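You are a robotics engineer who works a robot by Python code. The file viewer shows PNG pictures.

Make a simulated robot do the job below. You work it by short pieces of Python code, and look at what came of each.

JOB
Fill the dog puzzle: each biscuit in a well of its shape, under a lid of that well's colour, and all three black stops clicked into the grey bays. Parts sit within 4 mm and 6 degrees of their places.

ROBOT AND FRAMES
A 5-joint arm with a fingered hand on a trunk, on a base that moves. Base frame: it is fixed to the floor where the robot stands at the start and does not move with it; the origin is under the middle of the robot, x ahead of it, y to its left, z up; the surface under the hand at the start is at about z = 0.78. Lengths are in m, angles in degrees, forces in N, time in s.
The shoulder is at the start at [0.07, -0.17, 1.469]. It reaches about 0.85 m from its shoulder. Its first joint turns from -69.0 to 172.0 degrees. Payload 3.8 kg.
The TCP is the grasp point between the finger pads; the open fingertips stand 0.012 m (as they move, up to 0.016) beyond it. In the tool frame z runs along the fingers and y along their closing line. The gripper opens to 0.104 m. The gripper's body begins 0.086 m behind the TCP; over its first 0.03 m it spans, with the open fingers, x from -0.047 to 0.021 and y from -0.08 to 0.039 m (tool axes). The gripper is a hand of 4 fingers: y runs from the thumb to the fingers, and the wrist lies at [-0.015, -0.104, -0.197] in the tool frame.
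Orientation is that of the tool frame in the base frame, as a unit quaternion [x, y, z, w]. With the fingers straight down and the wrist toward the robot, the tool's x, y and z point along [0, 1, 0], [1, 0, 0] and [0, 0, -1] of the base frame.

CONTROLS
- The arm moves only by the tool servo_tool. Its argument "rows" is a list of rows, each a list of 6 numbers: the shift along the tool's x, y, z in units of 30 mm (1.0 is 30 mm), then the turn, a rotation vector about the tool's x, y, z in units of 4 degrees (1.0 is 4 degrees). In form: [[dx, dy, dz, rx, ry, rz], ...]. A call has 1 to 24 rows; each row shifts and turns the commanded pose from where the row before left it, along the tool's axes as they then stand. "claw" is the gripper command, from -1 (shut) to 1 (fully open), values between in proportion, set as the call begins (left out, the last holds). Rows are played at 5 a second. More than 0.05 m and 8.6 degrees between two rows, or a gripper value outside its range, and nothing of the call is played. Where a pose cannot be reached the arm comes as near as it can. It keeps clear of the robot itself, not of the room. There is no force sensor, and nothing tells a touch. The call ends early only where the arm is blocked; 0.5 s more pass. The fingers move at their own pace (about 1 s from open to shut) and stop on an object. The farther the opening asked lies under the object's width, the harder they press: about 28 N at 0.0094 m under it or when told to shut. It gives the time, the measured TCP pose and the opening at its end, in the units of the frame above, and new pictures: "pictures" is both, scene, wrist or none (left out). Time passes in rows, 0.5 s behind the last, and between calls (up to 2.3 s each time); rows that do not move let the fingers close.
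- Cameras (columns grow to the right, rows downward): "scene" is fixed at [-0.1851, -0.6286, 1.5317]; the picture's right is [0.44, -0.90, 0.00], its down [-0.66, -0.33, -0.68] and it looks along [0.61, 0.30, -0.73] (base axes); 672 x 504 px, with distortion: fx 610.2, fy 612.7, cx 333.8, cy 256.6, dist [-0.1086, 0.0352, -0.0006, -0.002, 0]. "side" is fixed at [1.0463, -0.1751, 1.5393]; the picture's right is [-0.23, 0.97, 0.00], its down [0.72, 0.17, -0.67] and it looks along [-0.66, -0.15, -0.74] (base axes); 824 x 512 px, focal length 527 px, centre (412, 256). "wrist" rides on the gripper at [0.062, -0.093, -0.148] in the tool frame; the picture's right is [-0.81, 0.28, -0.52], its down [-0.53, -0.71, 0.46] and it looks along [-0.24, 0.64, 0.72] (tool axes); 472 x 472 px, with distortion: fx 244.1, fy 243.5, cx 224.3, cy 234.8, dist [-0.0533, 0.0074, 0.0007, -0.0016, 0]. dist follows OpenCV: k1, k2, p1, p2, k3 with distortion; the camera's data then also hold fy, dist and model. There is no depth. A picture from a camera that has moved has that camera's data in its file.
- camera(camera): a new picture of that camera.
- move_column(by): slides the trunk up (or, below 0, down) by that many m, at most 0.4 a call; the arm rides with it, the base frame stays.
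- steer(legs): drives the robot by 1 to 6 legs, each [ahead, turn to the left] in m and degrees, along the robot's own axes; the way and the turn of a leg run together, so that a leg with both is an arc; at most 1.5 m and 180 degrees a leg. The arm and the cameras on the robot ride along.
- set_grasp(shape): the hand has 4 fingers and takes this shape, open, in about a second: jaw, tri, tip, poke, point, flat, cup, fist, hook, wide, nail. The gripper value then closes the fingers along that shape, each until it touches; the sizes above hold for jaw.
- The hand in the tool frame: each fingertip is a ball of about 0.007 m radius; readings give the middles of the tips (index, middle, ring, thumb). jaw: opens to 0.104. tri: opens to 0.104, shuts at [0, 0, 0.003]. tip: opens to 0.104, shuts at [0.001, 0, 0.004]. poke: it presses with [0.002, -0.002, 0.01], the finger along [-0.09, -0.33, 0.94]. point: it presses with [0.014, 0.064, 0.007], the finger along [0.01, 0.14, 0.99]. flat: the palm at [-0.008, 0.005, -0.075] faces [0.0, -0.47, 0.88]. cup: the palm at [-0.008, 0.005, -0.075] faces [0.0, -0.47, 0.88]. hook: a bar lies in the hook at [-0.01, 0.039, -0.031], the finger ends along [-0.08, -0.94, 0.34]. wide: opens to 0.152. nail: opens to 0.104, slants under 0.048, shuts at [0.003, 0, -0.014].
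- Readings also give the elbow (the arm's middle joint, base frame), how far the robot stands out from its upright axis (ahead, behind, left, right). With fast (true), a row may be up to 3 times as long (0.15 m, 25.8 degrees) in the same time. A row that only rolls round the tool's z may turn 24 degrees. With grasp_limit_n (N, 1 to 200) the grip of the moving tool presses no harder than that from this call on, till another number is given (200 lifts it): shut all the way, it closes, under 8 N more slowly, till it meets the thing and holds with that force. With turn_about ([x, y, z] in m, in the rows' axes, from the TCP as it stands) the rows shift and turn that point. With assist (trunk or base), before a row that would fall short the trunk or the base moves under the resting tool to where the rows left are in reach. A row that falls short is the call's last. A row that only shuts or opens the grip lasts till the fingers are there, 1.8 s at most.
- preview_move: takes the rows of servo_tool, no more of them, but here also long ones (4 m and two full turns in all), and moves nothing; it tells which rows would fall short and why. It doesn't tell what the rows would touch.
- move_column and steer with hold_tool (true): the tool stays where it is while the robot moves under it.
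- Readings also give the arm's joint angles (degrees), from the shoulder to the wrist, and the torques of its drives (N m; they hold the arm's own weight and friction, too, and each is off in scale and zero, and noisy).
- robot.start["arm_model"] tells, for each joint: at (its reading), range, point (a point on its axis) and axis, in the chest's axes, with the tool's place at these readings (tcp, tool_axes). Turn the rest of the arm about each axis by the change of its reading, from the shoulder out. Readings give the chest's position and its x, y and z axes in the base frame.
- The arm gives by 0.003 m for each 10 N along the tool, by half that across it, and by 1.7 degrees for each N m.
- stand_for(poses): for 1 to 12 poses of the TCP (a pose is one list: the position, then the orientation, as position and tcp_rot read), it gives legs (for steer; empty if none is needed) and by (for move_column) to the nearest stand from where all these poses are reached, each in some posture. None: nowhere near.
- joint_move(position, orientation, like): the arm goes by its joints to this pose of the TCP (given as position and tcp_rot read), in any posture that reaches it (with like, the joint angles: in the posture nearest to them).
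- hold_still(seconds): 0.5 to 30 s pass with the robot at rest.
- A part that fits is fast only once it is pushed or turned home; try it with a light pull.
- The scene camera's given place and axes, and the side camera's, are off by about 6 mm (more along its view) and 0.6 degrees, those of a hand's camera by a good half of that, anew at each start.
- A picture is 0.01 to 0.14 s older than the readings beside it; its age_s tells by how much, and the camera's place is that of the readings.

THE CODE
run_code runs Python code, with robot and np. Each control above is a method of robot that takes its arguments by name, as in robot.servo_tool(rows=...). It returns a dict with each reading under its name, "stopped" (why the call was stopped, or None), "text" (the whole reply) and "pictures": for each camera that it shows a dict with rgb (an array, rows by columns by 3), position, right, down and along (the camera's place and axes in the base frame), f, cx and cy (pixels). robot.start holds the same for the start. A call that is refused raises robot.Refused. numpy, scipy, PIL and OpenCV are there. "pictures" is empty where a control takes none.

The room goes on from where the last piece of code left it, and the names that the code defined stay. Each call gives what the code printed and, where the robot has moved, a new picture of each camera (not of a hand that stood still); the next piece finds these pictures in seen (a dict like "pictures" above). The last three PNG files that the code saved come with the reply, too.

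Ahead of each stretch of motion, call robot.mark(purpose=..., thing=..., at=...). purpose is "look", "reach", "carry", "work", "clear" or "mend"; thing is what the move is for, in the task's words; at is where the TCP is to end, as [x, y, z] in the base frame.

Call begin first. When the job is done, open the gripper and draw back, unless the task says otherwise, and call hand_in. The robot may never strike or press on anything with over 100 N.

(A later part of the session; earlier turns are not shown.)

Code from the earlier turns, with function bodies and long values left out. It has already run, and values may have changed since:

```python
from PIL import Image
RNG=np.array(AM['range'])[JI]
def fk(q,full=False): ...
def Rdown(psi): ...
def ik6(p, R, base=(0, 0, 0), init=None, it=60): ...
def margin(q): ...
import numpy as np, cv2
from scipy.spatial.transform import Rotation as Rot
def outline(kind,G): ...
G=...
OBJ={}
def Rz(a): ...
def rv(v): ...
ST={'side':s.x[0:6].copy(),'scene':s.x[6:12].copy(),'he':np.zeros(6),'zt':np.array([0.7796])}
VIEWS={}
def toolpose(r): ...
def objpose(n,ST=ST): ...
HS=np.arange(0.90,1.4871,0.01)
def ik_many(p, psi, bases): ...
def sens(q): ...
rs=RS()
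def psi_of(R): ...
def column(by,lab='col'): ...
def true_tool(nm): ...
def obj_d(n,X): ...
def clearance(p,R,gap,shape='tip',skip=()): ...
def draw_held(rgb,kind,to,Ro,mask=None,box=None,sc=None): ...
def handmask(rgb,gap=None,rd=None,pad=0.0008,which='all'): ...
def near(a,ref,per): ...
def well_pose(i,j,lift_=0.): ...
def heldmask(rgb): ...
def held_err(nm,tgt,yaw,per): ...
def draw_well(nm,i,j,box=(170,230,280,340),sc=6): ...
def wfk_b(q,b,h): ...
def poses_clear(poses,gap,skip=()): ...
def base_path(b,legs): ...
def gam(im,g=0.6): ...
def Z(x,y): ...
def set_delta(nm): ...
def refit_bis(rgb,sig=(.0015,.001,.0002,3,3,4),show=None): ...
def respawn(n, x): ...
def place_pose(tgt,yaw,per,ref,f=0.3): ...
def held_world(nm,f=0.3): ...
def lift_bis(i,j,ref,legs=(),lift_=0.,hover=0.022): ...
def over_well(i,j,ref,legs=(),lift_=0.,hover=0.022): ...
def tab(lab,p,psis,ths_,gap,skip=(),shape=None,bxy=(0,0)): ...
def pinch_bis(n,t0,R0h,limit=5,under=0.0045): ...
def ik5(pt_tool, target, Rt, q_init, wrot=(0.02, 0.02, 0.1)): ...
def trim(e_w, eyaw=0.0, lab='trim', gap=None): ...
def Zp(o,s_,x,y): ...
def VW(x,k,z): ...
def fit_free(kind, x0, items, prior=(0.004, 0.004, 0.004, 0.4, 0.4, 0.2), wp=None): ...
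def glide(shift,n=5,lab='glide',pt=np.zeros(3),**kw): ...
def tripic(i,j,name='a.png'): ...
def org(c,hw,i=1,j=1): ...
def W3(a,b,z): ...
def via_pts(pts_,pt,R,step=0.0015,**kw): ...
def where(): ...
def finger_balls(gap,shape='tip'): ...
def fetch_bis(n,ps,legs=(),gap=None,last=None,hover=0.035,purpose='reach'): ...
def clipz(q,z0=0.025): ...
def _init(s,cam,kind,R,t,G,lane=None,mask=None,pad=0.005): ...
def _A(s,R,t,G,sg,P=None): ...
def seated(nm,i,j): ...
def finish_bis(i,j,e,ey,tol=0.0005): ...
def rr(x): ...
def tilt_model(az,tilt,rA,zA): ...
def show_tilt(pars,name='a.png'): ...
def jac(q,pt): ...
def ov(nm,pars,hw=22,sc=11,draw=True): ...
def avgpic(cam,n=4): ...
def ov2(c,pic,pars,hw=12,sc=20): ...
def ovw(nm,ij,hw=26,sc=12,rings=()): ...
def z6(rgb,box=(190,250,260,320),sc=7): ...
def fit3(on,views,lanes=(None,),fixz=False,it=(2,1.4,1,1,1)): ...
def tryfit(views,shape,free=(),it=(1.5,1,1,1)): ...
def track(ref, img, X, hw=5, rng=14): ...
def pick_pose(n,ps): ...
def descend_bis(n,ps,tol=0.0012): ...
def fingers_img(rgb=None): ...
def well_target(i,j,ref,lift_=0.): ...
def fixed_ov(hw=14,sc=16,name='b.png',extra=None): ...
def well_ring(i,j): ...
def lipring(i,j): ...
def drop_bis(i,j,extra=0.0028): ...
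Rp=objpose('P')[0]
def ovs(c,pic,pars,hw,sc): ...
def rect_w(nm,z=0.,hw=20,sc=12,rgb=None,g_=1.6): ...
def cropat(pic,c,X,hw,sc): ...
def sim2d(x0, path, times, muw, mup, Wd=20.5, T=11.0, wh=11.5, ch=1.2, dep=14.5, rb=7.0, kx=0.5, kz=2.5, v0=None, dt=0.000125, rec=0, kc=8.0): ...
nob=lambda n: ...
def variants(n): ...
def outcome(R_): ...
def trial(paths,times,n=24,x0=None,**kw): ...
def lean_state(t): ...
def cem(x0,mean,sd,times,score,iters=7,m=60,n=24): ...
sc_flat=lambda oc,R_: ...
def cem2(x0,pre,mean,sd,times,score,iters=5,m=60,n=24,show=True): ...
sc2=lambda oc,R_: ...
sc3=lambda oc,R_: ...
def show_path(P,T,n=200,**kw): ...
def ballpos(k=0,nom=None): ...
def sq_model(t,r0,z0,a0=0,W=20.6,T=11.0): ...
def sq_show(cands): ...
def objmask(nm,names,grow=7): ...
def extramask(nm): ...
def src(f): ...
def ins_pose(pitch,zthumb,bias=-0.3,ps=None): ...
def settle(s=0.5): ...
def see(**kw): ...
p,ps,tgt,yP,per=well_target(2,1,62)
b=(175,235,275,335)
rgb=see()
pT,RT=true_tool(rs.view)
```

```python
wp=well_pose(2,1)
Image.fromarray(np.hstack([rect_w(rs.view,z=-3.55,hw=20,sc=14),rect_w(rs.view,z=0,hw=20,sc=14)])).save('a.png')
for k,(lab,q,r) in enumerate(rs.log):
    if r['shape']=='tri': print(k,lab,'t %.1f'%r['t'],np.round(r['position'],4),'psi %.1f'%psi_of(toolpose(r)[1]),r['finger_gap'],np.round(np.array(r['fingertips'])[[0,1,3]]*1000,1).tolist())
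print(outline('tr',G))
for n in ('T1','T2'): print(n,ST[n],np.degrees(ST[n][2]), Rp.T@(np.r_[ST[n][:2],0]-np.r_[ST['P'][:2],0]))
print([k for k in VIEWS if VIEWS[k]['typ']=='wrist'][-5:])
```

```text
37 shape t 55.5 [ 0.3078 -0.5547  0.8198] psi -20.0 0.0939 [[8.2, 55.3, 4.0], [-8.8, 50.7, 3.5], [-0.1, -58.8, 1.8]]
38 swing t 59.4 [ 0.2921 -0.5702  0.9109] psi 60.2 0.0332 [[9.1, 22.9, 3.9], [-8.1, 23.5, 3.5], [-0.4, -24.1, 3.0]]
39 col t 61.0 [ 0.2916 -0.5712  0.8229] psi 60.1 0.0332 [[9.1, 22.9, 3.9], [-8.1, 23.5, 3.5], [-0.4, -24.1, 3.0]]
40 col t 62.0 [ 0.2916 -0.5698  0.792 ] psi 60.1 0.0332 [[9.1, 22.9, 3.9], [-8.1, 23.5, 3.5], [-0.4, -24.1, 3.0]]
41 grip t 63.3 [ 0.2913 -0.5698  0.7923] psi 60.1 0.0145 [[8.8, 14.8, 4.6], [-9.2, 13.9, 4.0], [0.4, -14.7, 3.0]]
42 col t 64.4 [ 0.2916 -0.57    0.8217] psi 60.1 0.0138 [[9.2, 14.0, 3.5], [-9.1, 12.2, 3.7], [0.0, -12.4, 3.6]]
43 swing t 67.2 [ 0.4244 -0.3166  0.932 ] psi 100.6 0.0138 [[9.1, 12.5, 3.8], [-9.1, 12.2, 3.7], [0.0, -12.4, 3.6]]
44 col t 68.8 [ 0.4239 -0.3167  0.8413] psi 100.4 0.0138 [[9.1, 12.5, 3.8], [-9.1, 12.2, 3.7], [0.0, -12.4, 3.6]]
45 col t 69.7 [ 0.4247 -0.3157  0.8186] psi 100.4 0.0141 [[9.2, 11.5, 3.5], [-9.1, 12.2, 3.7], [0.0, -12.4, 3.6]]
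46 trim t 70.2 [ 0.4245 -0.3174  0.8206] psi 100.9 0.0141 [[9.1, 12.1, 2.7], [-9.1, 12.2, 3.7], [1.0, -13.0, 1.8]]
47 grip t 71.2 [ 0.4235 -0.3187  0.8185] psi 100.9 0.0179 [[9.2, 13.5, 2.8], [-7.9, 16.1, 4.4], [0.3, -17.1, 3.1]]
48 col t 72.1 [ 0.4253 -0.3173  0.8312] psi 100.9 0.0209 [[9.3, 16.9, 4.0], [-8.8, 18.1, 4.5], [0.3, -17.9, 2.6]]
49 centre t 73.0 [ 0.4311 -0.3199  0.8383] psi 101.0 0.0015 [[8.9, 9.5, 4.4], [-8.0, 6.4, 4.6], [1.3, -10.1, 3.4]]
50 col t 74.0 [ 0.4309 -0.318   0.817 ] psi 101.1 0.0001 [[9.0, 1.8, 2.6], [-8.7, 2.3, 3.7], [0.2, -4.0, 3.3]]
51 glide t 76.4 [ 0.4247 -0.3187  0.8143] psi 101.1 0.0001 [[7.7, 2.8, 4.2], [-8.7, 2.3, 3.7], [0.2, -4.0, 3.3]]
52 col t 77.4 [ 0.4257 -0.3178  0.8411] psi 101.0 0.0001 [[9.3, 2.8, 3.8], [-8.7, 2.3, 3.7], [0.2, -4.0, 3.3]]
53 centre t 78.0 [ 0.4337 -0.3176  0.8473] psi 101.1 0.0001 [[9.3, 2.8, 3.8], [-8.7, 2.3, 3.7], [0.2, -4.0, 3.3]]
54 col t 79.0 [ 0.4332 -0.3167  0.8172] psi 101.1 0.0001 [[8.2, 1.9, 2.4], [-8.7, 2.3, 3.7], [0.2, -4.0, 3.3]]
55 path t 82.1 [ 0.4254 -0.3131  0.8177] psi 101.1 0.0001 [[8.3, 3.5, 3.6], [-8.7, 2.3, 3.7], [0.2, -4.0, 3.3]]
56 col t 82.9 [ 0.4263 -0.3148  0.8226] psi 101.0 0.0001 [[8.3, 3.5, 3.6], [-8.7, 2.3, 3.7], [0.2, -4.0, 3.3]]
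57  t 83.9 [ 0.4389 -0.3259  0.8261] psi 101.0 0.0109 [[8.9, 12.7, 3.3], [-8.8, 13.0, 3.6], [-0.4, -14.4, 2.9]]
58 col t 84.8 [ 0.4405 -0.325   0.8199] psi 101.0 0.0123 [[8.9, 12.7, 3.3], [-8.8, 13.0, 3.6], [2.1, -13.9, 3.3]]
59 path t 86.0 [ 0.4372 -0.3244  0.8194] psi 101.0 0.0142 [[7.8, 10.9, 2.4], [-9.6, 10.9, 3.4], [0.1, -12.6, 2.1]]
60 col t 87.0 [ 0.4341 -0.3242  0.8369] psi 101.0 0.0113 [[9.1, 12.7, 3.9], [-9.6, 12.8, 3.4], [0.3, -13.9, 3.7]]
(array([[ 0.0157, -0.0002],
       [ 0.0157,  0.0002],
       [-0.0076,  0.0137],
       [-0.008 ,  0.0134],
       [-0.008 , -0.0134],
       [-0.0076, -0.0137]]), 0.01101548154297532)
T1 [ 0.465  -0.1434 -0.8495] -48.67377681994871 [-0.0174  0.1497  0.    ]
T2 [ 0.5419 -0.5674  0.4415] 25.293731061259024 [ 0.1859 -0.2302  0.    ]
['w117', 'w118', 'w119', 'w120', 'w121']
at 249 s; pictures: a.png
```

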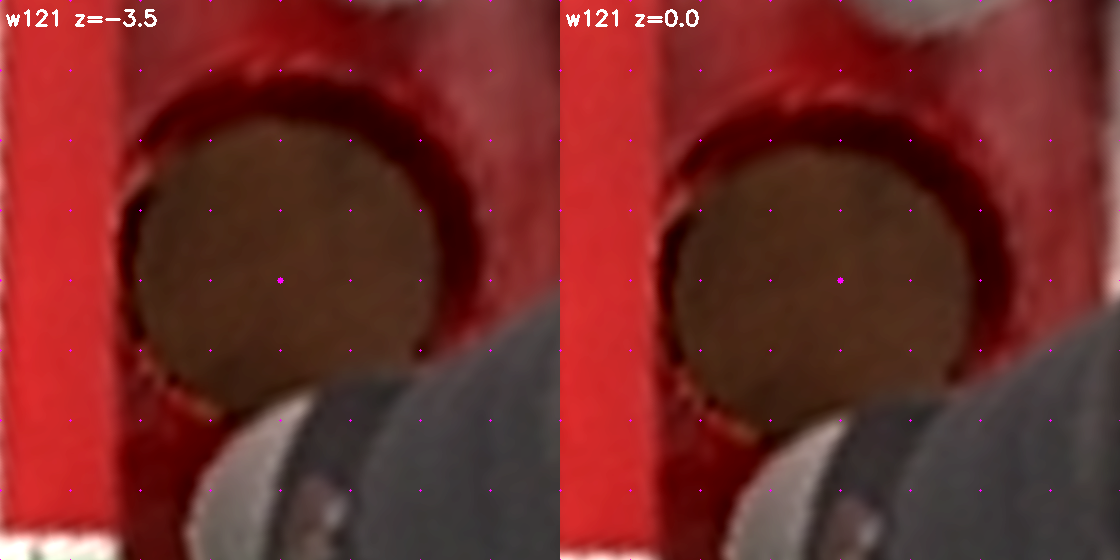

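```python
for k,(lab,q,r) in enumerate(rs.log[:42]):
    print(k,lab,r['shape'],'t %.1f'%r['t'],np.round(r['position'],4),'psi %.1f'%psi_of(toolpose(r)[1]),r['finger_gap'],np.round(np.array(r['fingertips'])[[0,3]]*1000,1).tolist())
for n in OBJ:
    if n.startswith('T3'): print(n,np.round(ST[n][:2],4),np.degrees(ST[n][2]))
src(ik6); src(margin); print(HS[:3],HS[-3:])
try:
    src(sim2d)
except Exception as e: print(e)
```

```text
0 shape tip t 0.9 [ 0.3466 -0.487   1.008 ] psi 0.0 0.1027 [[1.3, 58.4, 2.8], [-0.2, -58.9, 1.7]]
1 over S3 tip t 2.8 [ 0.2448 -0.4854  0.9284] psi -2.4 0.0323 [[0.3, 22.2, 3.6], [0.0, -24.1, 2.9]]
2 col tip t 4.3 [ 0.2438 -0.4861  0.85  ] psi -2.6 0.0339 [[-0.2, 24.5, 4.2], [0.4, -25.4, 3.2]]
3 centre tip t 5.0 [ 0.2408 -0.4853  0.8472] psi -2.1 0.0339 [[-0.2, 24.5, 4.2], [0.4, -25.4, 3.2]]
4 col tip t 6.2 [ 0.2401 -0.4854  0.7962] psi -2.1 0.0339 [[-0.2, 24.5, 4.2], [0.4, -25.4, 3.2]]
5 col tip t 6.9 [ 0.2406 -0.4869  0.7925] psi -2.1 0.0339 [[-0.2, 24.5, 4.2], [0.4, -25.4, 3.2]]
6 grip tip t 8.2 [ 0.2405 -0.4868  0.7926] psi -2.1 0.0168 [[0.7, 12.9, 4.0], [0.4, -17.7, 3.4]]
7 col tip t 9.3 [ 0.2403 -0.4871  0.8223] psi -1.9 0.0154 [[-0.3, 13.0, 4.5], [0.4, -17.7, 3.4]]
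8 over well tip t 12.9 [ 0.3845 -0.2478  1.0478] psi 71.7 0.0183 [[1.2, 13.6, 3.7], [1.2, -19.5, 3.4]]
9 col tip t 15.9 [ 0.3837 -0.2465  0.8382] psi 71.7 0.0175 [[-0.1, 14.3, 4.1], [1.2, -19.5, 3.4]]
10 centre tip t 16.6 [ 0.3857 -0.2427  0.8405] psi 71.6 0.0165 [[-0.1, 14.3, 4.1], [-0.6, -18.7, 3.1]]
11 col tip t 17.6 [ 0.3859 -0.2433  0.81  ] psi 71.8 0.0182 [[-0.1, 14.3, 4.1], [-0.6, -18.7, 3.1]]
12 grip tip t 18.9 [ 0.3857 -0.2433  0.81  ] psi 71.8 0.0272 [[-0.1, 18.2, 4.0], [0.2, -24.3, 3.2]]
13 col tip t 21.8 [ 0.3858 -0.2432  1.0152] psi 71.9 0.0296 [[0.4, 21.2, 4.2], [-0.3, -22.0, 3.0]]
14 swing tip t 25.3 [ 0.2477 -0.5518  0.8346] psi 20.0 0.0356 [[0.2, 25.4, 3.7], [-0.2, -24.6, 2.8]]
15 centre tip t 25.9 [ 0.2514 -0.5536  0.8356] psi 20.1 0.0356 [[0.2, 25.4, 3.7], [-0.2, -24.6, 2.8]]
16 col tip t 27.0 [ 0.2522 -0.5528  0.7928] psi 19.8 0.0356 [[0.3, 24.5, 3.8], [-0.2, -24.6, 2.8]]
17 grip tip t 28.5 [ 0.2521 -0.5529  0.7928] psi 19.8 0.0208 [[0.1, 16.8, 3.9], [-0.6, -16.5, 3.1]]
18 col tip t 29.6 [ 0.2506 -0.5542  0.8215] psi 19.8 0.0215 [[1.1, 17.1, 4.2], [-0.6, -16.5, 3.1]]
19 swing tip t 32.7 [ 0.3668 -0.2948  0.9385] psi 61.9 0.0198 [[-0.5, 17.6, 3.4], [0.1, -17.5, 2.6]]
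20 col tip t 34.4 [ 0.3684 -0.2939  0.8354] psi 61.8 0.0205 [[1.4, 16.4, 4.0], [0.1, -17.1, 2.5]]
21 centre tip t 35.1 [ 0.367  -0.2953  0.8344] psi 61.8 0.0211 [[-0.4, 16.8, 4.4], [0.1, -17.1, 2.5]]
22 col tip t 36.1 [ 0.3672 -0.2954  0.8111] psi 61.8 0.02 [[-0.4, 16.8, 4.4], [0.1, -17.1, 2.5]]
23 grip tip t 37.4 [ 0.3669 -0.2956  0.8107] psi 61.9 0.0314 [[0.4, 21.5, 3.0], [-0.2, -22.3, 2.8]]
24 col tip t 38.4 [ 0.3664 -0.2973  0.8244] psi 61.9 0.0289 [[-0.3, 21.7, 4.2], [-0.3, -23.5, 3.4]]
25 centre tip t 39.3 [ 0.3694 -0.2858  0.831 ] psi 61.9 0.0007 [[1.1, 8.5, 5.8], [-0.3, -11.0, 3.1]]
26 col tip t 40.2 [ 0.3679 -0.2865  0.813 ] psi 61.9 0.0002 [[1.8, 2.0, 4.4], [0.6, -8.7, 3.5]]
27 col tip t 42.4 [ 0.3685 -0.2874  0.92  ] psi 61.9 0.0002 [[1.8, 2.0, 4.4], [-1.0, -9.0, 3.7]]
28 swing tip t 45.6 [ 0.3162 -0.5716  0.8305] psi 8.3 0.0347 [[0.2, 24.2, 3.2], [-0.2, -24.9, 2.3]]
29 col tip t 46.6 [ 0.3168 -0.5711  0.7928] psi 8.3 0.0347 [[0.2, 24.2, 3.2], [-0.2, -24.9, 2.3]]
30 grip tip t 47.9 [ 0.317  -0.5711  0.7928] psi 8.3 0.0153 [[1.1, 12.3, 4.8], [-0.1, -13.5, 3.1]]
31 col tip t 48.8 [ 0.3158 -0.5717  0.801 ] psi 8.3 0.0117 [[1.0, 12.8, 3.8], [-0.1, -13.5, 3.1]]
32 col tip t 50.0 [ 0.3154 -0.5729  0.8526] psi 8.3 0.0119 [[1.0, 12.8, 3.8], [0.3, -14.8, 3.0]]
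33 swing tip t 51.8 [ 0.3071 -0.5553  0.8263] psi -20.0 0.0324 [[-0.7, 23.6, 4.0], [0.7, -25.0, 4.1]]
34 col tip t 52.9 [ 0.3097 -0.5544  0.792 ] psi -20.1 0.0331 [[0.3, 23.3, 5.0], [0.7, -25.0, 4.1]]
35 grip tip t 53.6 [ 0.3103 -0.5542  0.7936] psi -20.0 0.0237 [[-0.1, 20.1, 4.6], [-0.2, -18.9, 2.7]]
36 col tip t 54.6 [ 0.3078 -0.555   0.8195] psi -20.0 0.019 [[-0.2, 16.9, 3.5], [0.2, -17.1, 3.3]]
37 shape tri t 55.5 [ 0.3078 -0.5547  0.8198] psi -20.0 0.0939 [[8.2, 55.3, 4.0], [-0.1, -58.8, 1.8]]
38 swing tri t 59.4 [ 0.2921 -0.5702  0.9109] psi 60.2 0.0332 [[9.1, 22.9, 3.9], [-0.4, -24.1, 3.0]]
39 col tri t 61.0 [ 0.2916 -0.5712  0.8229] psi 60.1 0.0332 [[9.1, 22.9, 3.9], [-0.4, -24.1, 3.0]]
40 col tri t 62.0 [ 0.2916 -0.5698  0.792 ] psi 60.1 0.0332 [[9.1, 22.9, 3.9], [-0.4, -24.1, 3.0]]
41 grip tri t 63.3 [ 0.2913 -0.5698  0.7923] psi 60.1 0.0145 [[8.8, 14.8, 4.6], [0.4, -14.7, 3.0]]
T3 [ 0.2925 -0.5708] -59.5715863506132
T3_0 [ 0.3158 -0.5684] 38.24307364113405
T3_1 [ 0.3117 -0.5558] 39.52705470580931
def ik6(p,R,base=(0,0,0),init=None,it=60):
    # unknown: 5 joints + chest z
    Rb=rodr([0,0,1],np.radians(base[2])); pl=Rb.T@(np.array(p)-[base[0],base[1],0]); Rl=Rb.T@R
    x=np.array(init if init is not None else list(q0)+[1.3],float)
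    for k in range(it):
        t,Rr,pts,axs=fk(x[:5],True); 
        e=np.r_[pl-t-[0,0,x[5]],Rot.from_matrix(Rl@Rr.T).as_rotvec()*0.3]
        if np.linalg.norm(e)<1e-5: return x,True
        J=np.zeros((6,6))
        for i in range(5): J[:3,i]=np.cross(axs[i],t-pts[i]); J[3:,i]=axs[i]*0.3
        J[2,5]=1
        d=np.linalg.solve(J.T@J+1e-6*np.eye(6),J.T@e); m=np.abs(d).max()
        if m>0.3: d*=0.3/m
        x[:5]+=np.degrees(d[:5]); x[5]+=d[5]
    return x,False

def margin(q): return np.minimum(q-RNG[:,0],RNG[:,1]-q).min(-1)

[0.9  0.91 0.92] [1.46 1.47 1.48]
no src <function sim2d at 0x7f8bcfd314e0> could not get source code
at 249 s; pictures: none, as the robot has not moved
```

```python
import time
def trisim(P0,R0,V0,W0,rin=9.1,mu=0.6,om=600.,T=0.22,dt=1.5e-4,D=14.5):
    # mm, s, mass 1; origin at the well's centroid on the lane floor, +x to its vertex
    ang=np.radians([0,120,240]); tv=np.c_[np.cos(ang),np.sin(ang)]*15.8
    Vb=np.r_[np.c_[tv,[-5.5]*3],np.c_[tv,[5.5]*3]]; E=np.array([(0,1),(1,2),(2,0),(3,4),(4,5),(5,3),(0,3),(1,4),(2,5)])
    s2=27.86**2; I=np.array([s2/24+121/12,s2/24+121/12,s2/12]); nk=-np.c_[np.cos(ang),np.sin(ang),[0]*3]; ez=np.array([0,0,1.])
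    P,R,V,W=P0.copy(),R0.copy(),V0.copy(),W0.copy(); N=len(P)
    for it in range(int(T/dt)):
        r=np.einsum('nij,vj->nvi',R,Vb); X=P[:,None]+r; z=X[...,2]; u=X@nk.T-rin  # n,v,k
        zz=np.broadcast_to(z[...,None],u.shape); side=u<-zz
        pen1=np.where((u>0)&(zz<0),np.minimum(u,-zz),0); n1=np.where(side[...,None],-nk[None,None],ez); r1=np.broadcast_to(r[:,:,None],n1.shape)
        ua,ub,za,zb=u[:,E[:,0]],u[:,E[:,1]],zz[:,E[:,0]],zz[:,E[:,1]]; du,dz=ub-ua,zb-za; L2=du*du+dz*dz+1e-9; L=np.sqrt(L2)
        c_,s_=np.abs(dz)/L,np.abs(du)/L; tt=-(ua*du+za*dz)/L2; pe=ua*c_-za*s_
        sup=(u[:,None]*c_[:,:,None]-zz[:,None]*s_[:,:,None]).max(2)
        ok=(du*dz>0)&(tt>0)&(tt<1)&(pe>0)&(sup<1.5)&(sup-pe<0.5)
        pen2=np.where(ok,pe,0); n2=-c_[...,None]*nk[None,None]+s_[...,None]*ez; r2=r[:,E[:,0],None]+tt[...,None]*(r[:,E[:,1]]-r[:,E[:,0]])[:,:,None]
        pen=np.c_[pen1.reshape(N,-1),pen2.reshape(N,-1),np.maximum(-D-z,0)]; i,j=np.nonzero(pen)
        F=np.zeros((N,3)); M=np.zeros((N,3))
        if len(i):
            nn=np.concatenate([n1.reshape(N,-1,3),n2.reshape(N,-1,3),np.broadcast_to(ez,(N,6,3))],1)[i,j]; rr=np.concatenate([r1.reshape(N,-1,3),r2.reshape(N,-1,3),r],1)[i,j]
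            vc=V[i]+np.cross(W[i],rr); vn=(vc*nn).sum(1); fn=np.maximum(0.25*(om*om*pen[i,j]-2*om*vn),0); vt=vc-vn[:,None]*nn; sp=np.linalg.norm(vt,axis=1)+1e-9
            f=fn[:,None]*nn-(np.minimum(mu*fn,sp*0.08/dt)/sp)[:,None]*vt; np.add.at(F,i,f); np.add.at(M,i,np.cross(rr,f))
        F[:,2]-=9810; V+=F*dt; wb=np.einsum('nji,nj->ni',R,W); wb+=(np.einsum('nji,nj->ni',R,M)-np.cross(wb,I*wb))/I*dt; W=np.einsum('nij,nj->ni',R,wb)
        P+=V*dt; R=Rot.from_rotvec(W*dt).as_matrix()@R
    return P,R
def tri_trials(cfgs,n=40,kick=(0,0),ks=60,**kw):
    rng=np.random.default_rng(0); P=[];R=[];V=[];W=[]
    dP=rng.normal(size=(n,3))*[0.4,0.4,0.3]; dR=Rot.from_rotvec(rng.normal(size=(n,3))*np.radians([1.5,1.5,1.5])).as_matrix(); v=np.c_[rng.normal(size=(n,2))*ks+kick,np.zeros(n)]; w=rng.normal(size=(n,3))*2.5
    for com,Rr in cfgs: P.append(com+dP); R.append(dR@Rr); V.append(v); W.append(w)
    Pf,Rf=trisim(*[np.concatenate(x) for x in (P,R,V,W)],**kw)
    top=Pf[:,2]+np.abs(Rf[:,2,2])*5.5+15.8*np.hypot(Rf[:,2,0],Rf[:,2,1])*0.75
    return ((top<-1.5)&(Rf[:,2,2]>0.98)).reshape(len(cfgs),n).mean(1)
def tcfg(th,da,zi=17.6,hi=9.6,db=0.,ph=0.):
    Rr=rv(np.radians([ph,0,0]))@rv(np.radians([0,th,0])); ib=np.array([-15.0,7.0,hi-5.5]); return np.array([da,db,zi-(Rr@ib)[2]]),Rr
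t_=time.time()
lab=[(0,0),(10,0.7),(15,1.0),(20,1.0),(20,2.0),(25,1.5),(25,2.5),(30,2),(30,3)]
cf=[tcfg(*x) for x in lab]+[(np.array([0,0,5.5]),np.eye(3))]
print(lab,tri_trials(cf,n=30),time.time()-t_)
```

```text
[(0, 0), (10, 0.7), (15, 1.0), (20, 1.0), (20, 2.0), (25, 1.5), (25, 2.5), (30, 2), (30, 3)] [0.3333 0.2667 0.3333 0.2333 0.4333 0.3333 0.6    0.3667 0.7333 0.8667] 8.424736976623535
at 249 s; pictures: none, as the robot has not moved
```

```python
def tri_balls(hi=9.7,op=0.):
    # ball middles in the biscuit's frame (x to the well's vertex, origin at its middle), hand at 120 deg
    y=np.array([-0.5,0.866,0]); x=np.array([-0.866,-0.5,0]); z=np.array([0,0,1.])
    return np.array([9*x+(13.4+op)*y+(hi-5.5-0.3)*z,-9*x+(13.4+op)*y+(hi-5.5-0.3)*z,-(14.5+op)*y+(hi-5.5+0.4)*z])
def tri_wallclear(com,Rr,rin=9.1):
    ang=np.radians([0,120,240]); tv=np.c_[np.cos(ang),np.sin(ang)]*15.8; Vb=np.r_[np.c_[tv,[-5.5]*3],np.c_[tv,[5.5]*3]]; X=com+Vb@Rr.T
    u=X[:,:2]@(-np.c_[np.cos(ang),np.sin(ang)]).T-rin; ph=np.radians(np.arange(0,91,2))
    return -(u[:,:,None]*np.cos(ph)-X[:,2,None,None]*np.sin(ph)).max(0).min(1)
def tcfg2(th,ax,da,db,hi=9.7,yaw=0.):
    Rr=rv(np.radians(th)*np.array([-np.sin(np.radians(ax)),np.cos(np.radians(ax)),0]))@Rz(np.radians(yaw)); B=tri_balls(hi)@Rr.T+[da,db,0]; Bo=tri_balls(hi,1.5)@Rr.T+[da,db,0]
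    d=Bo[0,0]-3.22+16.95; zi=10.2+(np.sqrt(7.4**2-max(d,0)**2) if d<7.4 else -2)
    z=max(zi-Bo[0,2],8.2-B[1,2],9.0-B[2,2]); return np.array([da,db,z]),Rr
cands=[]
for th in (18,22,26,30,34):
    for ax in (0,13,26):
        for da in np.arange(0.5,5.1,0.75):
            for db in (-0.5,0,0.5,1,1.5):
                c=tcfg2(th,ax,da,db); w=tri_wallclear(*c)
                if w.min()>0.35: cands.append(((th,ax,da,db),c,w))
best={}
for k,c,w in cands:
    kk=k[:3]
    if kk not in best or abs(w[1]-w[2])<abs(best[kk][2][1]-best[kk][2][2]): best[kk]=(k,c,w)
L_=[v for v in best.values() if min(v[2][1:])<1.3]; print(len(L_))
t_=time.time(); r1=tri_trials([v[1] for v in L_],n=24,ks=55); print(time.time()-t_)
for v,a in zip(L_,r1): print(v[0],'z %.1f'%v[1][0][2],np.round(v[2],1),'%.2f'%a)
```

```text
39
21.365447998046875
(18, 0, np.float64(2.0), 0) z 8.8 [6.3 1.2 1.2] 0.62
(18, 0, np.float64(2.75), 0) z 8.5 [6.3 0.8 0.8] 0.67
(18, 13, np.float64(2.0), 0.5) z 9.5 [6.  1.3 1.3] 0.54
(18, 13, np.float64(2.75), 0.5) z 9.2 [6.  0.9 0.9] 0.67
(18, 13, np.float64(3.5), 0.5) z 8.8 [6.  0.5 0.4] 0.83
(18, 26, np.float64(2.75), 1) z 10.3 [5.9 1.1 1.1] 0.50
(18, 26, np.float64(3.5), 1) z 9.9 [6.  0.6 0.6] 0.46
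(22, 0, np.float64(2.0), 0) z 7.6 [5.7 1.1 1.1] 0.67
(22, 0, np.float64(2.75), 0) z 7.5 [5.9 0.7 0.7] 0.79
(22, 13, np.float64(2.0), 0.5) z 8.6 [5.4 1.2 1.2] 0.58
(22, 13, np.float64(2.75), 0.5) z 8.2 [5.3 0.8 0.8] 0.67
(22, 26, np.float64(2.0), 1) z 9.8 [5.3 1.3 1.6] 0.54
(22, 26, np.float64(2.75), 1) z 9.5 [5.3 0.9 1.1] 0.67
(22, 26, np.float64(3.5), 1) z 9.1 [5.3 0.5 0.6] 0.71
(26, 0, np.float64(2.0), 0) z 8.0 [6.6 1.2 1.2] 0.54
(26, 0, np.float64(2.75), 0) z 8.0 [6.9 0.9 0.9] 0.67
(26, 0, np.float64(3.5), 0) z 8.0 [7.3 0.5 0.5] 0.79
(26, 13, np.float64(2.0), 0.5) z 7.6 [4.8 1.2 1. ] 0.58
(26, 13, np.float64(2.75), 0.5) z 7.1 [4.7 0.7 0.5] 0.71
(26, 26, np.float64(2.0), 1) z 9.1 [4.8 1.3 1.6] 0.58
(26, 26, np.float64(2.75), 1) z 8.7 [4.7 0.9 1.1] 0.67
(26, 26, np.float64(3.5), 1) z 8.2 [4.6 0.5 0.5] 0.75
(30, 0, np.float64(2.75), 0) z 8.6 [7.9 1.  1. ] 0.58
(30, 0, np.float64(3.5), 0) z 8.6 [8.3 0.7 0.7] 0.79
(30, 13, np.float64(1.25), 0.5) z 7.2 [4.4 1.5 1.2] 0.46
(30, 13, np.float64(2.0), 0.5) z 7.2 [4.7 1.1 0.8] 0.54
(30, 13, np.float64(2.75), 0.5) z 7.2 [5.1 0.7 0.5] 0.67
(30, 26, np.float64(2.0), 1) z 8.8 [4.6 1.2 1.5] 0.54
(30, 26, np.float64(2.75), 1) z 8.8 [4.9 0.9 1.2] 0.62
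(30, 26, np.float64(3.5), 1) z 8.8 [5.2 0.5 0.9] 0.75
(34, 0, np.float64(2.75), 0) z 9.2 [8.8 1.2 1.2] 0.58
(34, 0, np.float64(3.5), 0) z 9.2 [9.2 0.8 0.8] 0.71
(34, 0, np.float64(4.25), 0) z 9.2 [9.6 0.5 0.5] 0.83
(34, 13, np.float64(1.25), 0.5) z 7.6 [5.  1.5 1.3] 0.42
(34, 13, np.float64(2.0), 0.5) z 7.6 [5.3 1.1 1. ] 0.54
(34, 13, np.float64(2.75), 0.5) z 7.6 [5.7 0.7 0.6] 0.62
(34, 26, np.float64(2.75), 1.5) z 9.5 [5.6 1.3 1.2] 0.58
(34, 26, np.float64(3.5), 1.5) z 9.5 [5.9 0.9 0.8] 0.62
(34, 26, np.float64(4.25), 1.5) z 9.5 [6.2 0.5 0.5] 0.79
at 249 s; pictures: none, as the robot has not moved
```

```python
ks_=[(16,0,3.0,0),(18,0,3.0,0),(20,0,3.0,0),(22,0,2.5,0),(22,0,3.0,0),(22,0,3.4,0),(24,6,3.0,0.2)]
cf=[tcfg2(*k) for k in ks_]+[tcfg(0,0.5)]
print([np.round(tri_wallclear(*c),1) for c in cf])
for kw in (dict(ks=15),dict(ks=35,kick=(30,-52)),dict(ks=35,mu=0.3),dict(ks=35,mu=0.9),dict(ks=35,om=250.)):
    print(kw,np.round(tri_trials(cf,n=40,**kw),2))
def tri_pose(i,j,cfg,t=np.array([0,-0.0003,0.0130]),Rh=None):
    # tool pose for a biscuit pose given in the well's frame
    com,Rr=cfg; Rh=Rdown(90).T@Rz(np.radians(90)) if Rh is None else Rh
    Ro=Rp@Rr@Rz(np.radians(120)); R=Ro@Rh.T; c=well_pose(i,j)+Rp@com/1000
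    return c-R@(t+Rh@[0,0,0.0055]),R
for (i,j) in ((2,0),(0,2)):
    p,R=tri_pose(i,j,tcfg2(22,0,3.0,0)); print((i,j),p,psi_of(R),[clearance(p,R,g,'tri') for g in (0.0138,0.018,0.021)])
    for th in (-20,-10,0,10,20,32,45,60):
        best=None
        for ps0 in (102,80,60):
            H,Q=ik_many(p,ps0,[[0,0,th]])
            if np.isnan(H[0]): continue
            x,ok=ik6(p,R,(0,0,th),np.r_[Q[0],H[0]])
            if ok: best=x; break
        if best is not None: print('  th',th,np.round(best,2),'margin %.0f'%margin(best[:5]))
print(RNG)
```

```text
[array([6.6, 0.6, 0.6]), array([6.3, 0.6, 0.6]), array([5.9, 0.5, 0.5]), array([5.8, 0.8, 0.8]), array([6. , 0.5, 0.5]), array([6.2, 0.3, 0.3]), array([5.4, 0.5, 0.5]), array([8.2, 8.1, 8.1])]
{'ks': 15} [0.95 1.   1.   1.   1.   1.   1.   0.72]
{'ks': 35, 'kick': (30, -52)} [0.75 0.9  0.98 0.95 0.98 0.98 0.95 0.12]
{'ks': 35, 'mu': 0.3} [0.9  0.95 0.95 0.9  0.88 0.95 0.92 0.45]
{'ks': 35, 'mu': 0.9} [0.88 0.9  0.95 0.92 0.95 0.95 0.95 0.5 ]
{'ks': 35, 'om': 250.0} [0.88 0.95 0.95 0.88 0.95 0.95 0.95 0.6 ]
(2, 0) [ 0.49   -0.3321  0.8138] 100.29333195906293 [[(-2.0, 'P'), (57.8, 'K2')], [(-2.7, 'P'), (57.1, 'K2')], [(-3.2, 'P'), (56.6, 'K2')]]
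  th 20 [-62.75 118.06  56.78  93.53  55.88   1.08] margin 3
  th 32 [-70.74 103.21  50.49  92.57  48.99   1.15] margin -5
  th 45 [-74.94  87.7   41.98  96.87  44.11   1.17] margin -9
  th 60 [-77.07  70.6   27.64 108.05  40.38   1.15] margin -11
(0, 2) [ 0.4032 -0.1984  0.8138] 100.29333195906293 [[(-2.0, 'P'), (44.6, 'T1')], [(-2.7, 'P'), (44.7, 'T1')], [(-3.2, 'P'), (44.8, 'T1')]]
  th 10 [-40.47 131.68 101.66  66.58  71.49   1.02] margin 15
  th 20 [-61.45 118.71  94.73  56.19  57.19   1.17] margin 5
  th 32 [-70.16 103.63  87.87  55.32  49.69   1.23] margin -4
  th 45 [-75.02  87.63  80.82  58.03  44.01   1.27] margin -9
  th 60 [-77.91  69.82  71.85  64.13  39.26   1.29] margin -12
[[ -66.  170.]
 [ -23.  147.]
 [   2.  144.]
 [-115.  115.]
 [-172.  172.]]
at 249 s; pictures: none, as the robot has not moved
```

```python
def ball_report(p,R,gap,shape='tri'):
    B=finger_balls(gap,shape); X=p+B[:,:3]@R.T; d=(obj_d('P',X)-B[:,3])*1000; return np.round(d,1)
for (i,j) in ((2,0),(0,2)):
    p,R=tri_pose(i,j,tcfg2(21,0,3.0,0)); wp=well_pose(i,j)
    for g in (0.0118,0.016): d=ball_report(p,R,g); print((i,j),g,'index',d[:4],'middle',d[11:15],'thumb',d[22:26])
    for tip in ([9,13.4,3.7],[-9,13.4,3.7],[0,-14.5,3.0]): print('   ',np.round(Rp.T@(p+R@np.array(tip)/1000-wp)*1000+[-3.22,0,0],1))
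print(np.round(tri_balls()@tcfg2(21,0,3.0,0)[1].T+tcfg2(21,0,3.0,0)[0]+[-3.22,0,0],1))
def arm_pts(q,b,h):
    t,Rr,pts,axs=fk(q,True); Rb=Rz(np.radians(b[2])); return np.array([np.r_[b[:2],h]+Rb@x for x in list(pts)+[t]])
def solve_R(p,R,b,inits=None):
    out=[]
    for q in inits or ([-55,120,60,90,55],[-40,130,100,60,70],[-60,100,80,60,50],[-10,135,80,80,90],[-50,80,60,60,50]):
        x,ok=ik6(p,R,b,np.r_[q,1.1])
        if ok and 0.6<x[5]<1.487 and not any(np.abs(x-o).max()<1 for o in out): out.append(x)
    return sorted(out,key=lambda x:-margin(x[:5]))
for (i,j) in ((2,0),(0,2)):
    p,R=tri_pose(i,j,tcfg2(21,0,3.0,0))
    for b in [(0,0,t_) for t_ in (5,10,14,17,20)]+[(-0.05,0,t_) for t_ in (10,15,20)]:
        o=solve_R(p,R,b)
        if o: x=o[0]; A=arm_pts(x[:5],b,x[5]); print((i,j),b,np.round(x,2),'m %.0f'%margin(x[:5]),'elbow',np.round(A[2],2),'wrist',np.round(A[4],2))
```

```text
(2, 0) 0.0118 index [-0.5  3.1  7.  11. ] middle [ 2.7  6.9  9.9 12. ] thumb [ 1.3 -0.4 -1.4  0.1]
(2, 0) 0.016 index [-0.8  3.1  7.2 11.3] middle [ 3.1  7.3 10.9 13. ] thumb [ 0.9 -1.4 -2.1 -0.3]
    [-12.5   7.4  16.2]
    [ 2.  16.4 10.6]
    [  8.  -12.3   9. ]
(0, 2) 0.0118 index [-0.5  3.1  7.  11. ] middle [2.  0.4 1.9 5.2] thumb [ 1.3 -0.4 -1.4  0.1]
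(0, 2) 0.016 index [-0.8  3.1  7.2 11.3] middle [ 0.2 -0.7  1.6  5.5] thumb [ 0.9 -1.4 -2.1 -0.3]
    [-12.5   7.4  16.2]
    [ 2.  16.4 10.6]
    [  8.  -12.3   9. ]
[[-12.4   7.1  16.2]
 [  2.2  16.1  10.6]
 [  8.2 -12.6   9.1]]
(2, 0) (0, 0, 14) [-54.7  125.88  59.74  96.62  61.18   1.01] m 11 elbow [ 0.35 -0.37  1.11] wrist [ 0.57 -0.41  0.94]
(2, 0) (0, 0, 17) [-59.78 121.76  58.84  93.35  57.5    1.06] m 6 elbow [ 0.36 -0.37  1.13] wrist [ 0.57 -0.41  0.94]
(2, 0) (0, 0, 20) [-63.16 117.88  57.53  91.73  54.96   1.09] m 3 elbow [ 0.37 -0.36  1.14] wrist [ 0.57 -0.41  0.94]
(0, 2) (0, 0, 10) [-42.11 131.65 102.06  64.27  69.76   1.03] m 15 elbow [ 0.31 -0.37  1.18] wrist [ 0.48 -0.28  0.94]
(0, 2) (0, 0, 14) [ -7.21 131.57  94.11  93.06  98.19   0.78] m 15 elbow [ 0.23 -0.38  1.  ] wrist [ 0.48 -0.28  0.94]
(0, 2) (0, 0, 17) [ -1.21 130.43  89.77  99.09 104.75   0.74] m 16 elbow [ 0.22 -0.38  0.96] wrist [ 0.48 -0.28  0.94]
(0, 2) (0, 0, 20) [  3.55 129.59  85.5  104.12 110.4    0.71] m 11 elbow [ 0.23 -0.38  0.92] wrist [ 0.48 -0.28  0.94]
(0, 2) (-0.05, 0, 15) [-43.66 128.57  92.    70.54  70.98   1.03] m 18 elbow [ 0.29 -0.36  1.16] wrist [ 0.48 -0.28  0.94]
(0, 2) (-0.05, 0, 20) [ -8.66 130.52  79.74 102.   101.01   0.75] m 13 elbow [ 0.22 -0.36  0.96] wrist [ 0.48 -0.28  0.94]
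at 249 s; pictures: none, as the robot has not moved
```

```python
def tri_chain(hi=9.7,op=0.):
    # ball chains (x,y,z,r) in the biscuit's frame
    y=np.array([-0.5,0.866,0]); x=np.array([-0.866,-0.5,0]); z=np.array([0,0,1.]); B=tri_balls(hi,op); o=[]
    for k,(sl,sg) in enumerate(((33,1),(33,1),(24,-1))):
        d=sg*y*np.sin(np.radians(sl))+z*np.cos(np.radians(sl))
        o.append(np.array([np.r_[B[k]+d*s,7.2+(1.0*s/25 if k<2 else 1.8*min(1,s/15))] for s in np.arange(0,22,1.5)]))
    return o
def lane_d(X,endb=None):
    a=np.abs(X[:,0]-3.22); d=np.minimum(np.hypot(np.maximum(16.95-a,0),np.maximum(X[:,2]-10.2,0)),X[:,2]-0.8)
    if endb: d=np.minimum(d,np.hypot(np.maximum(endb-X[:,1],0),np.maximum(X[:,2]-10.2,0)))
    return (d-X[:,3]).min()
def tri_clear(com,Rr,op=0.,endb=None,hi=9.7): return np.array([lane_d(np.c_[C[:,:3]@Rr.T+com,C[:,3]],endb) for C in tri_chain(hi,op)])
def tcfg3(th,ax,da,db,hi=9.7,yaw=0.,cl=0.1):
    Rr=rv(np.radians(th)*np.array([-np.sin(np.radians(ax)),np.cos(np.radians(ax)),0]))@Rz(np.radians(yaw)); com=np.array([da,db,6.])
    while tri_clear(com,Rr,0,hi=hi).min()<cl: com[2]+=0.1
    return com,Rr
ks_=[(th,ax,da,db,9.7,yw) for th in (14,17,20,23) for ax,db in ((-12,-0.4),(0,0),(12,0.4)) for da in (2.3,2.9) for yw in (0,-2)]
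cf=[tcfg3(*k) for k in ks_]
rA=tri_trials(cf,n=24,ks=40); rB=tri_trials(cf,n=24,ks=30,kick=(25,-43))
for k,c,a,b_ in zip(ks_,cf,rA,rB): print(k,'z %.1f'%c[0][2],np.round(tri_wallclear(*c)[1:],1),np.round(tri_clear(*c),1),np.round(tri_clear(*c,1.5,25.15),1),'%.2f %.2f'%(a,b_))
```

```text
(14, -12, 2.3, -0.4, 9.7, 0) z 9.4 [1. 1.] [0.2 5.7 1.7] [0.1 2.  0.9] 0.62 0.46
(14, -12, 2.3, -0.4, 9.7, -2) z 9.3 [0.5 1.4] [0.2 5.5 2.1] [0.1 1.9 1.4] 0.58 0.54
(14, -12, 2.9, -0.4, 9.7, 0) z 9.1 [0.6 0.6] [0.2 5.4 1. ] [0.1 1.8 0.3] 0.58 0.58
(14, -12, 2.9, -0.4, 9.7, -2) z 9.0 [0.1 1.1] [0.2 5.2 1.4] [0.1 1.7 0.7] 0.67 0.54
(14, 0, 2.3, 0, 9.7, 0) z 9.7 [1.1 1.1] [0.2 5.2 2.1] [0.1 1.1 1.4] 0.71 0.54
(14, 0, 2.3, 0, 9.7, -2) z 9.6 [0.7 1.5] [0.1 5.  2.5] [0.  1.  1.9] 0.58 0.58
(14, 0, 2.9, 0, 9.7, 0) z 9.4 [0.7 0.7] [0.2 4.9 1.5] [0.  0.9 0.7] 0.62 0.54
(14, 0, 2.9, 0, 9.7, -2) z 9.3 [0.2 1.1] [0.2 4.7 1.9] [-0.   0.8  1.2] 0.71 0.54
(14, 12, 2.3, 0.4, 9.7, 0) z 10.1 [1.4 1.4] [0.1 4.8 2.7] [-0.   0.3  2. ] 0.62 0.46
(14, 12, 2.3, 0.4, 9.7, -2) z 10.1 [1.2 1.7] [0.1 4.7 3.1] [-0.   0.2  2.5] 0.62 0.54
(14, 12, 2.9, 0.4, 9.7, 0) z 9.8 [1.  0.9] [0.1 4.5 2. ] [-0.1  0.1  1.4] 0.58 0.54
(14, 12, 2.9, 0.4, 9.7, -2) z 9.8 [0.8 1.3] [0.2 4.4 2.5] [-0.1  0.1  1.9] 0.67 0.54
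(17, -12, 2.3, -0.4, 9.7, 0) z 8.4 [0.9 1. ] [0.1 4.8 0.4] [ 0.1  1.6 -0.3] 0.83 0.83
(17, -12, 2.3, -0.4, 9.7, -2) z 8.4 [0.5 1.3] [0.2 4.6 0.9] [0.1 1.5 0.2] 0.83 0.83
(17, -12, 2.9, -0.4, 9.7, 0) z 8.8 [0.7 0.7] [0.7 5.2 0.2] [ 0.7  1.8 -0.6] 0.83 0.75
(17, -12, 2.9, -0.4, 9.7, -2) z 8.0 [0.1 1. ] [0.2 4.2 0.2] [ 0.1  1.4 -0.5] 0.88 0.92
(17, 0, 2.3, 0, 9.7, 0) z 8.8 [1. 1.] [0.2 4.2 1. ] [0.1 0.6 0.3] 0.83 0.83
(17, 0, 2.3, 0, 9.7, -2) z 8.7 [0.5 1.4] [0.1 3.9 1.4] [-0.   0.5  0.8] 0.79 0.92
(17, 0, 2.9, 0, 9.7, 0) z 8.4 [0.6 0.6] [0.1 3.8 0.3] [-0.1  0.4 -0.4] 0.92 0.88
(17, 0, 2.9, 0, 9.7, -2) z 8.4 [0.2 1. ] [0.2 3.6 0.8] [-0.   0.3  0.1] 0.92 0.92
(17, 12, 2.3, 0.4, 9.7, 0) z 9.4 [1.1 1.1] [0.2 3.8 1.8] [ 0.  -0.3  1.2] 0.79 0.79
(17, 12, 2.3, 0.4, 9.7, -2) z 9.4 [0.6 1.5] [0.2 3.7 2.3] [ 0.  -0.4  1.7] 0.83 0.83
(17, 12, 2.9, 0.4, 9.7, 0) z 9.0 [0.7 0.7] [0.1 3.4 1.1] [-0.1 -0.5  0.5] 0.88 0.79
(17, 12, 2.9, 0.4, 9.7, -2) z 9.0 [0.2 1.2] [0.1 3.3 1.6] [-0.1 -0.6  1. ] 0.88 0.88
(20, -12, 2.3, -0.4, 9.7, 0) z 9.1 [1.2 1.1] [1.6 5.5 0.1] [ 1.6  2.  -0.6] 0.83 0.79
(20, -12, 2.3, -0.4, 9.7, -2) z 8.4 [0.6 1.4] [1.  4.7 0.1] [ 1.   1.6 -0.6] 0.83 0.83
(20, -12, 2.9, -0.4, 9.7, 0) z 9.9 [1.1 0.9] [2.6 6.3 0.2] [ 2.6  2.4 -0.6] 0.83 0.75
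(20, -12, 2.9, -0.4, 9.7, -2) z 9.1 [0.5 1.2] [1.9 5.4 0.1] [ 1.9  2.  -0.6] 0.83 0.88
(20, 0, 2.3, 0, 9.7, 0) z 8.4 [1. 1.] [0.6 3.7 0.1] [ 0.5  0.4 -0.6] 0.88 0.83
(20, 0, 2.3, 0, 9.7, -2) z 7.8 [0.4 1.3] [0.1 2.9 0.2] [-0.  -0.1 -0.4] 0.88 0.96
(20, 0, 2.9, 0, 9.7, 0) z 9.1 [0.8 0.8] [1.5 4.4 0.1] [ 1.4  0.7 -0.6] 0.83 0.83
(20, 0, 2.9, 0, 9.7, -2) z 8.4 [0.2 1.2] [0.9 3.5 0.1] [ 0.8  0.3 -0.5] 0.88 0.92
(20, 12, 2.3, 0.4, 9.7, 0) z 8.6 [1.  1.1] [0.1 2.8 0.9] [-0.  -0.9  0.2] 0.83 0.83
(20, 12, 2.3, 0.4, 9.7, -2) z 8.6 [0.5 1.5] [0.2 2.6 1.3] [-0.  -1.   0.7] 0.83 0.92
(20, 12, 2.9, 0.4, 9.7, 0) z 8.2 [0.6 0.7] [0.1 2.4 0.1] [-0.1 -1.1 -0.5] 0.88 0.92
(20, 12, 2.9, 0.4, 9.7, -2) z 8.2 [0.2 1.1] [0.2 2.2 0.6] [-0.1 -1.3 -0. ] 0.92 0.96
(23, -12, 2.3, -0.4, 9.7, 0) z 10.3 [1.7 1.3] [3.5 6.8 0.2] [ 3.6  2.7 -0.6] 0.75 0.75
(23, -12, 2.3, -0.4, 9.7, -2) z 9.6 [1.  1.6] [2.9 5.9 0.2] [ 3.   2.2 -0.6] 0.75 0.83
(23, -12, 2.9, -0.4, 9.7, 0) z 10.9 [1.5 1.1] [4.3 7.4 0.1] [ 4.4  3.  -0.6] 0.83 0.75
(23, -12, 2.9, -0.4, 9.7, -2) z 10.2 [0.9 1.4] [3.7 6.5 0.1] [ 3.8  2.5 -0.6] 0.83 0.83
(23, 0, 2.3, 0, 9.7, 0) z 9.4 [1.3 1.3] [2.2 4.6 0.1] [ 2.2  0.8 -0.6] 0.75 0.83
(23, 0, 2.3, 0, 9.7, -2) z 8.7 [0.7 1.7] [1.7 3.6 0.1] [ 1.6  0.3 -0.5] 0.79 0.83
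(23, 0, 2.9, 0, 9.7, 0) z 10.1 [1.2 1.2] [3.1 5.3 0.1] [ 3.1  1.2 -0.5] 0.79 0.83
(23, 0, 2.9, 0, 9.7, -2) z 9.4 [0.6 1.5] [2.6 4.3 0.1] [ 2.5  0.7 -0.5] 0.88 0.83
(23, 12, 2.3, 0.4, 9.7, 0) z 8.4 [1.1 1.1] [0.7 2.3 0.1] [ 0.5 -1.2 -0.5] 0.79 0.83
(23, 12, 2.3, 0.4, 9.7, -2) z 7.8 [0.5 1.4] [0.2 1.5 0.3] [-0.1 -1.8 -0.4] 0.83 0.92
(23, 12, 2.9, 0.4, 9.7, 0) z 9.0 [0.8 1. ] [1.5 2.9 0.1] [ 1.3 -0.9 -0.6] 0.88 0.83
(23, 12, 2.9, 0.4, 9.7, -2) z 8.3 [0.3 1.3] [0.9 2.  0.1] [ 0.7 -1.5 -0.5] 0.83 0.96
at 249 s; pictures: none, as the robot has not moved
```

```python
print(fit3('T1',['w111','w112','w113','w116','w117'],fixz=True))
Ro,to=objpose('T1'); wp=to.copy()
Image.fromarray(np.vstack([np.hstack([rect_w(v,z=z,hw=40,sc=7,g_=1.0) for z in (11.0,27.6)]) for v in ('w112',)])).save('a.png')
print(Rp.T@(to-objpose('P')[1])*1000)
Image.fromarray(np.hstack([rect_w('w111',z=z,hw=40,sc=7,g_=1.0) for z in (11.0,27.6)])).save('b.png')
```

```text
(array([-0.5 , -0.04, -0.  ]), array([0.03, 0.04, 0.  ]), 5)
[-17.3514 149.731    0.    ]
at 249 s; pictures: a.png, b.png
```

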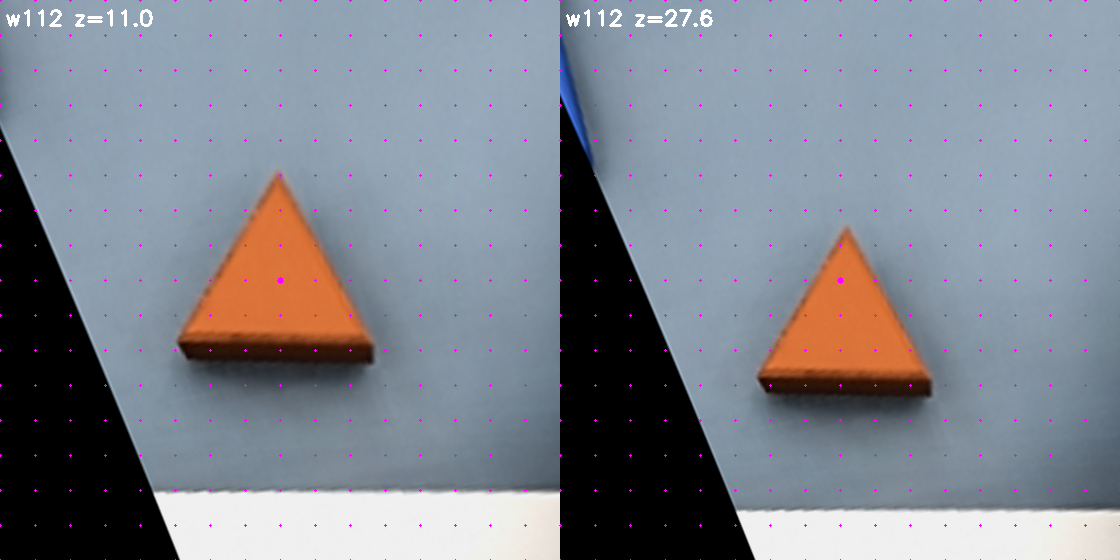

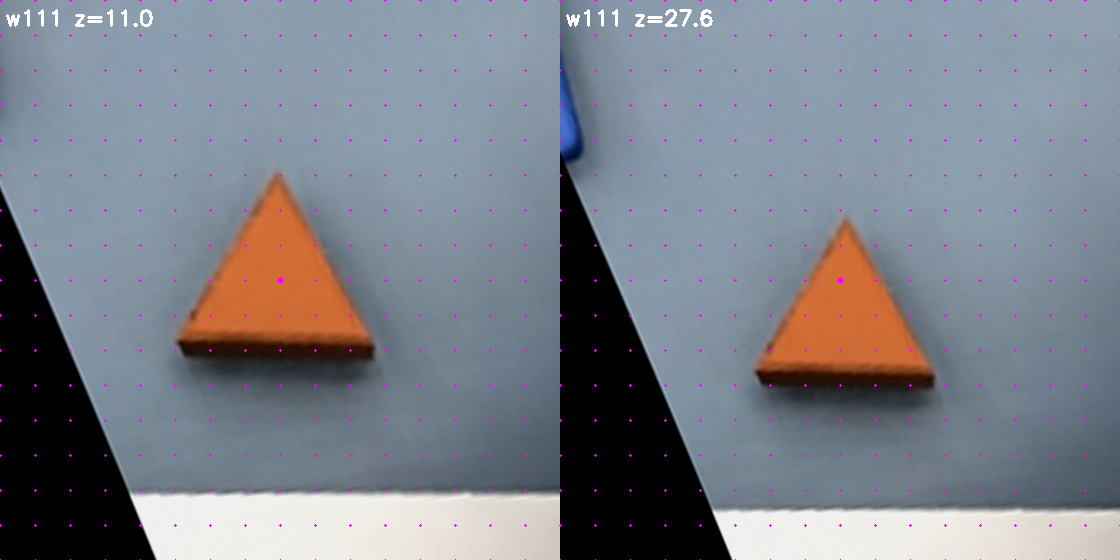

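```python
ST['T1'][:2]+=[-0.0004,0]
Ro,to=objpose('T1'); psT=near(np.degrees(ST['T1'][2]),72,120); print(psT)
gT=0.054; pT1=np.r_[to[:2],ST['zt'][0]+0.0127]+Rdown(psT)[:,1]*(gT/2+0.0075-0.0173)
print(clearance(pT1,psT,gT,'tri'), [clearance(pT1,psT,g,'tri',skip=['T1'])[0] for g in (0.04,0.02)])
tab('T1',pT1,[psT],[20,25,32,40],gT,shape='tri')
c,ps=pick_pose('T2',25); tab('T2',c,[ps],[0,5,10,14,17,20,25],0.03,skip=['T2'],shape='tri')
CF=tcfg3(17.5,0,2.7,0,9.6,-1); print(CF[0],tri_wallclear(*CF),tri_clear(*CF,hi=9.6))
INI=([-55,120,60,90,55],[-50,125,100,60,65],[-60,100,80,60,50])
for (i,j) in ((2,0),(0,2)):
    p,R=tri_pose(i,j,CF)
    for b in [(0,0,t_) for t_ in (8,11,14,17,20)]:
        o=solve_R(p,R,b,INI)
        if o: x=o[0]; print((i,j),b,np.round(x,2),'m %.0f'%margin(x[:5]),'sens',np.round(sens(x[:5]),2))
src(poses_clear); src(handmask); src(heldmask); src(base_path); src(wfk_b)
```

```text
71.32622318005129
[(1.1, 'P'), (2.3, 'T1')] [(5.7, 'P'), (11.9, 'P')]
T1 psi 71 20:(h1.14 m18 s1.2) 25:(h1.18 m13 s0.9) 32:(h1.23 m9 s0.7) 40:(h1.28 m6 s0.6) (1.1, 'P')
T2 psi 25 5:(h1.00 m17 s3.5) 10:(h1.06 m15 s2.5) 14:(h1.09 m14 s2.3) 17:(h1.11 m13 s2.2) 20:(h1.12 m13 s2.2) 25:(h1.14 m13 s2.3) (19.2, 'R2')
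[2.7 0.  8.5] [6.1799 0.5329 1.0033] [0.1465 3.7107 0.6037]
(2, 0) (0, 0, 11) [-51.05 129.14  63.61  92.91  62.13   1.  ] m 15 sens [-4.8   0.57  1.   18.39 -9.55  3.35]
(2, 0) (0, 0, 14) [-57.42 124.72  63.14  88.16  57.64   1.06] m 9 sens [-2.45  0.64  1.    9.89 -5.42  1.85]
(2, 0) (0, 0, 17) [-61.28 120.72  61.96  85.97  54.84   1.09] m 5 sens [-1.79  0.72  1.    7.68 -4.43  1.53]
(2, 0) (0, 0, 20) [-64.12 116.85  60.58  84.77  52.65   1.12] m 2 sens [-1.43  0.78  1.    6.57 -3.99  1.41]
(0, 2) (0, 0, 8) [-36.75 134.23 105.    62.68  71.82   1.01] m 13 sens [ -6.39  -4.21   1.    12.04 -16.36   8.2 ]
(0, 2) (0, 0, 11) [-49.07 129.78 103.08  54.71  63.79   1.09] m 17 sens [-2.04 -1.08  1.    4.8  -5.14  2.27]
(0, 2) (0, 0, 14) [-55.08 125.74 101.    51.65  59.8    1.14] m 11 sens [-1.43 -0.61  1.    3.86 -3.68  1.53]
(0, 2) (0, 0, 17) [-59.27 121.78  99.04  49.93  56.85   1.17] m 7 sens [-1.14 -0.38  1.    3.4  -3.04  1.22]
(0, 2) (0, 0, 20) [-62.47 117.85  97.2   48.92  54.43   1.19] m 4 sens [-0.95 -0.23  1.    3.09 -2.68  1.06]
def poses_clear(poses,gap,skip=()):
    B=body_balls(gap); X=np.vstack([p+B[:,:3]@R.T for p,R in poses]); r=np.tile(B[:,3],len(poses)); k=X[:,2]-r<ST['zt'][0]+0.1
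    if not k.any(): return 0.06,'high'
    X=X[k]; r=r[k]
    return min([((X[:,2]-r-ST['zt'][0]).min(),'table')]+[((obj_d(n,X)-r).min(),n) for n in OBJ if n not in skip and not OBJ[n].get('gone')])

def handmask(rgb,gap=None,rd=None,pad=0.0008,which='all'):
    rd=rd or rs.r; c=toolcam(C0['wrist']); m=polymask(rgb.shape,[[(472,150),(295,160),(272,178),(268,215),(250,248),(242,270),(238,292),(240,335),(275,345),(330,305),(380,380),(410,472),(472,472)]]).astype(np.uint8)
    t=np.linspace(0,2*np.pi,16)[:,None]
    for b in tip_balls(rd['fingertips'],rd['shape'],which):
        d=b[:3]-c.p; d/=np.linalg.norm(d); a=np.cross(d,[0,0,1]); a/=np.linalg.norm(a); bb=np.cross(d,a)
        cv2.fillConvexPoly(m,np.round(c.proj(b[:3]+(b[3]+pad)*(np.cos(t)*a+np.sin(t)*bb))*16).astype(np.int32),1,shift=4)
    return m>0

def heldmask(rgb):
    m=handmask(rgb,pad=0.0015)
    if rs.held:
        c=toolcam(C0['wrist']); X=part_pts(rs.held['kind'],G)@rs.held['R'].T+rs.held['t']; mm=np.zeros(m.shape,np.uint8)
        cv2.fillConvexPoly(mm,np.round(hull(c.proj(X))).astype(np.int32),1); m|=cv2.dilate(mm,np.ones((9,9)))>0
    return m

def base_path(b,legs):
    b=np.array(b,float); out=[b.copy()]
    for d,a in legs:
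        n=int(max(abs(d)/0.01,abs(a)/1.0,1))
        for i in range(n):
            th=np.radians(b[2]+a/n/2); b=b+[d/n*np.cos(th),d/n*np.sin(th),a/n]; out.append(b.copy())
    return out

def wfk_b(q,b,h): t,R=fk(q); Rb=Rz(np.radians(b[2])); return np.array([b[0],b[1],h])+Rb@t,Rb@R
at 249 s; pictures: none, as the robot has not moved
```

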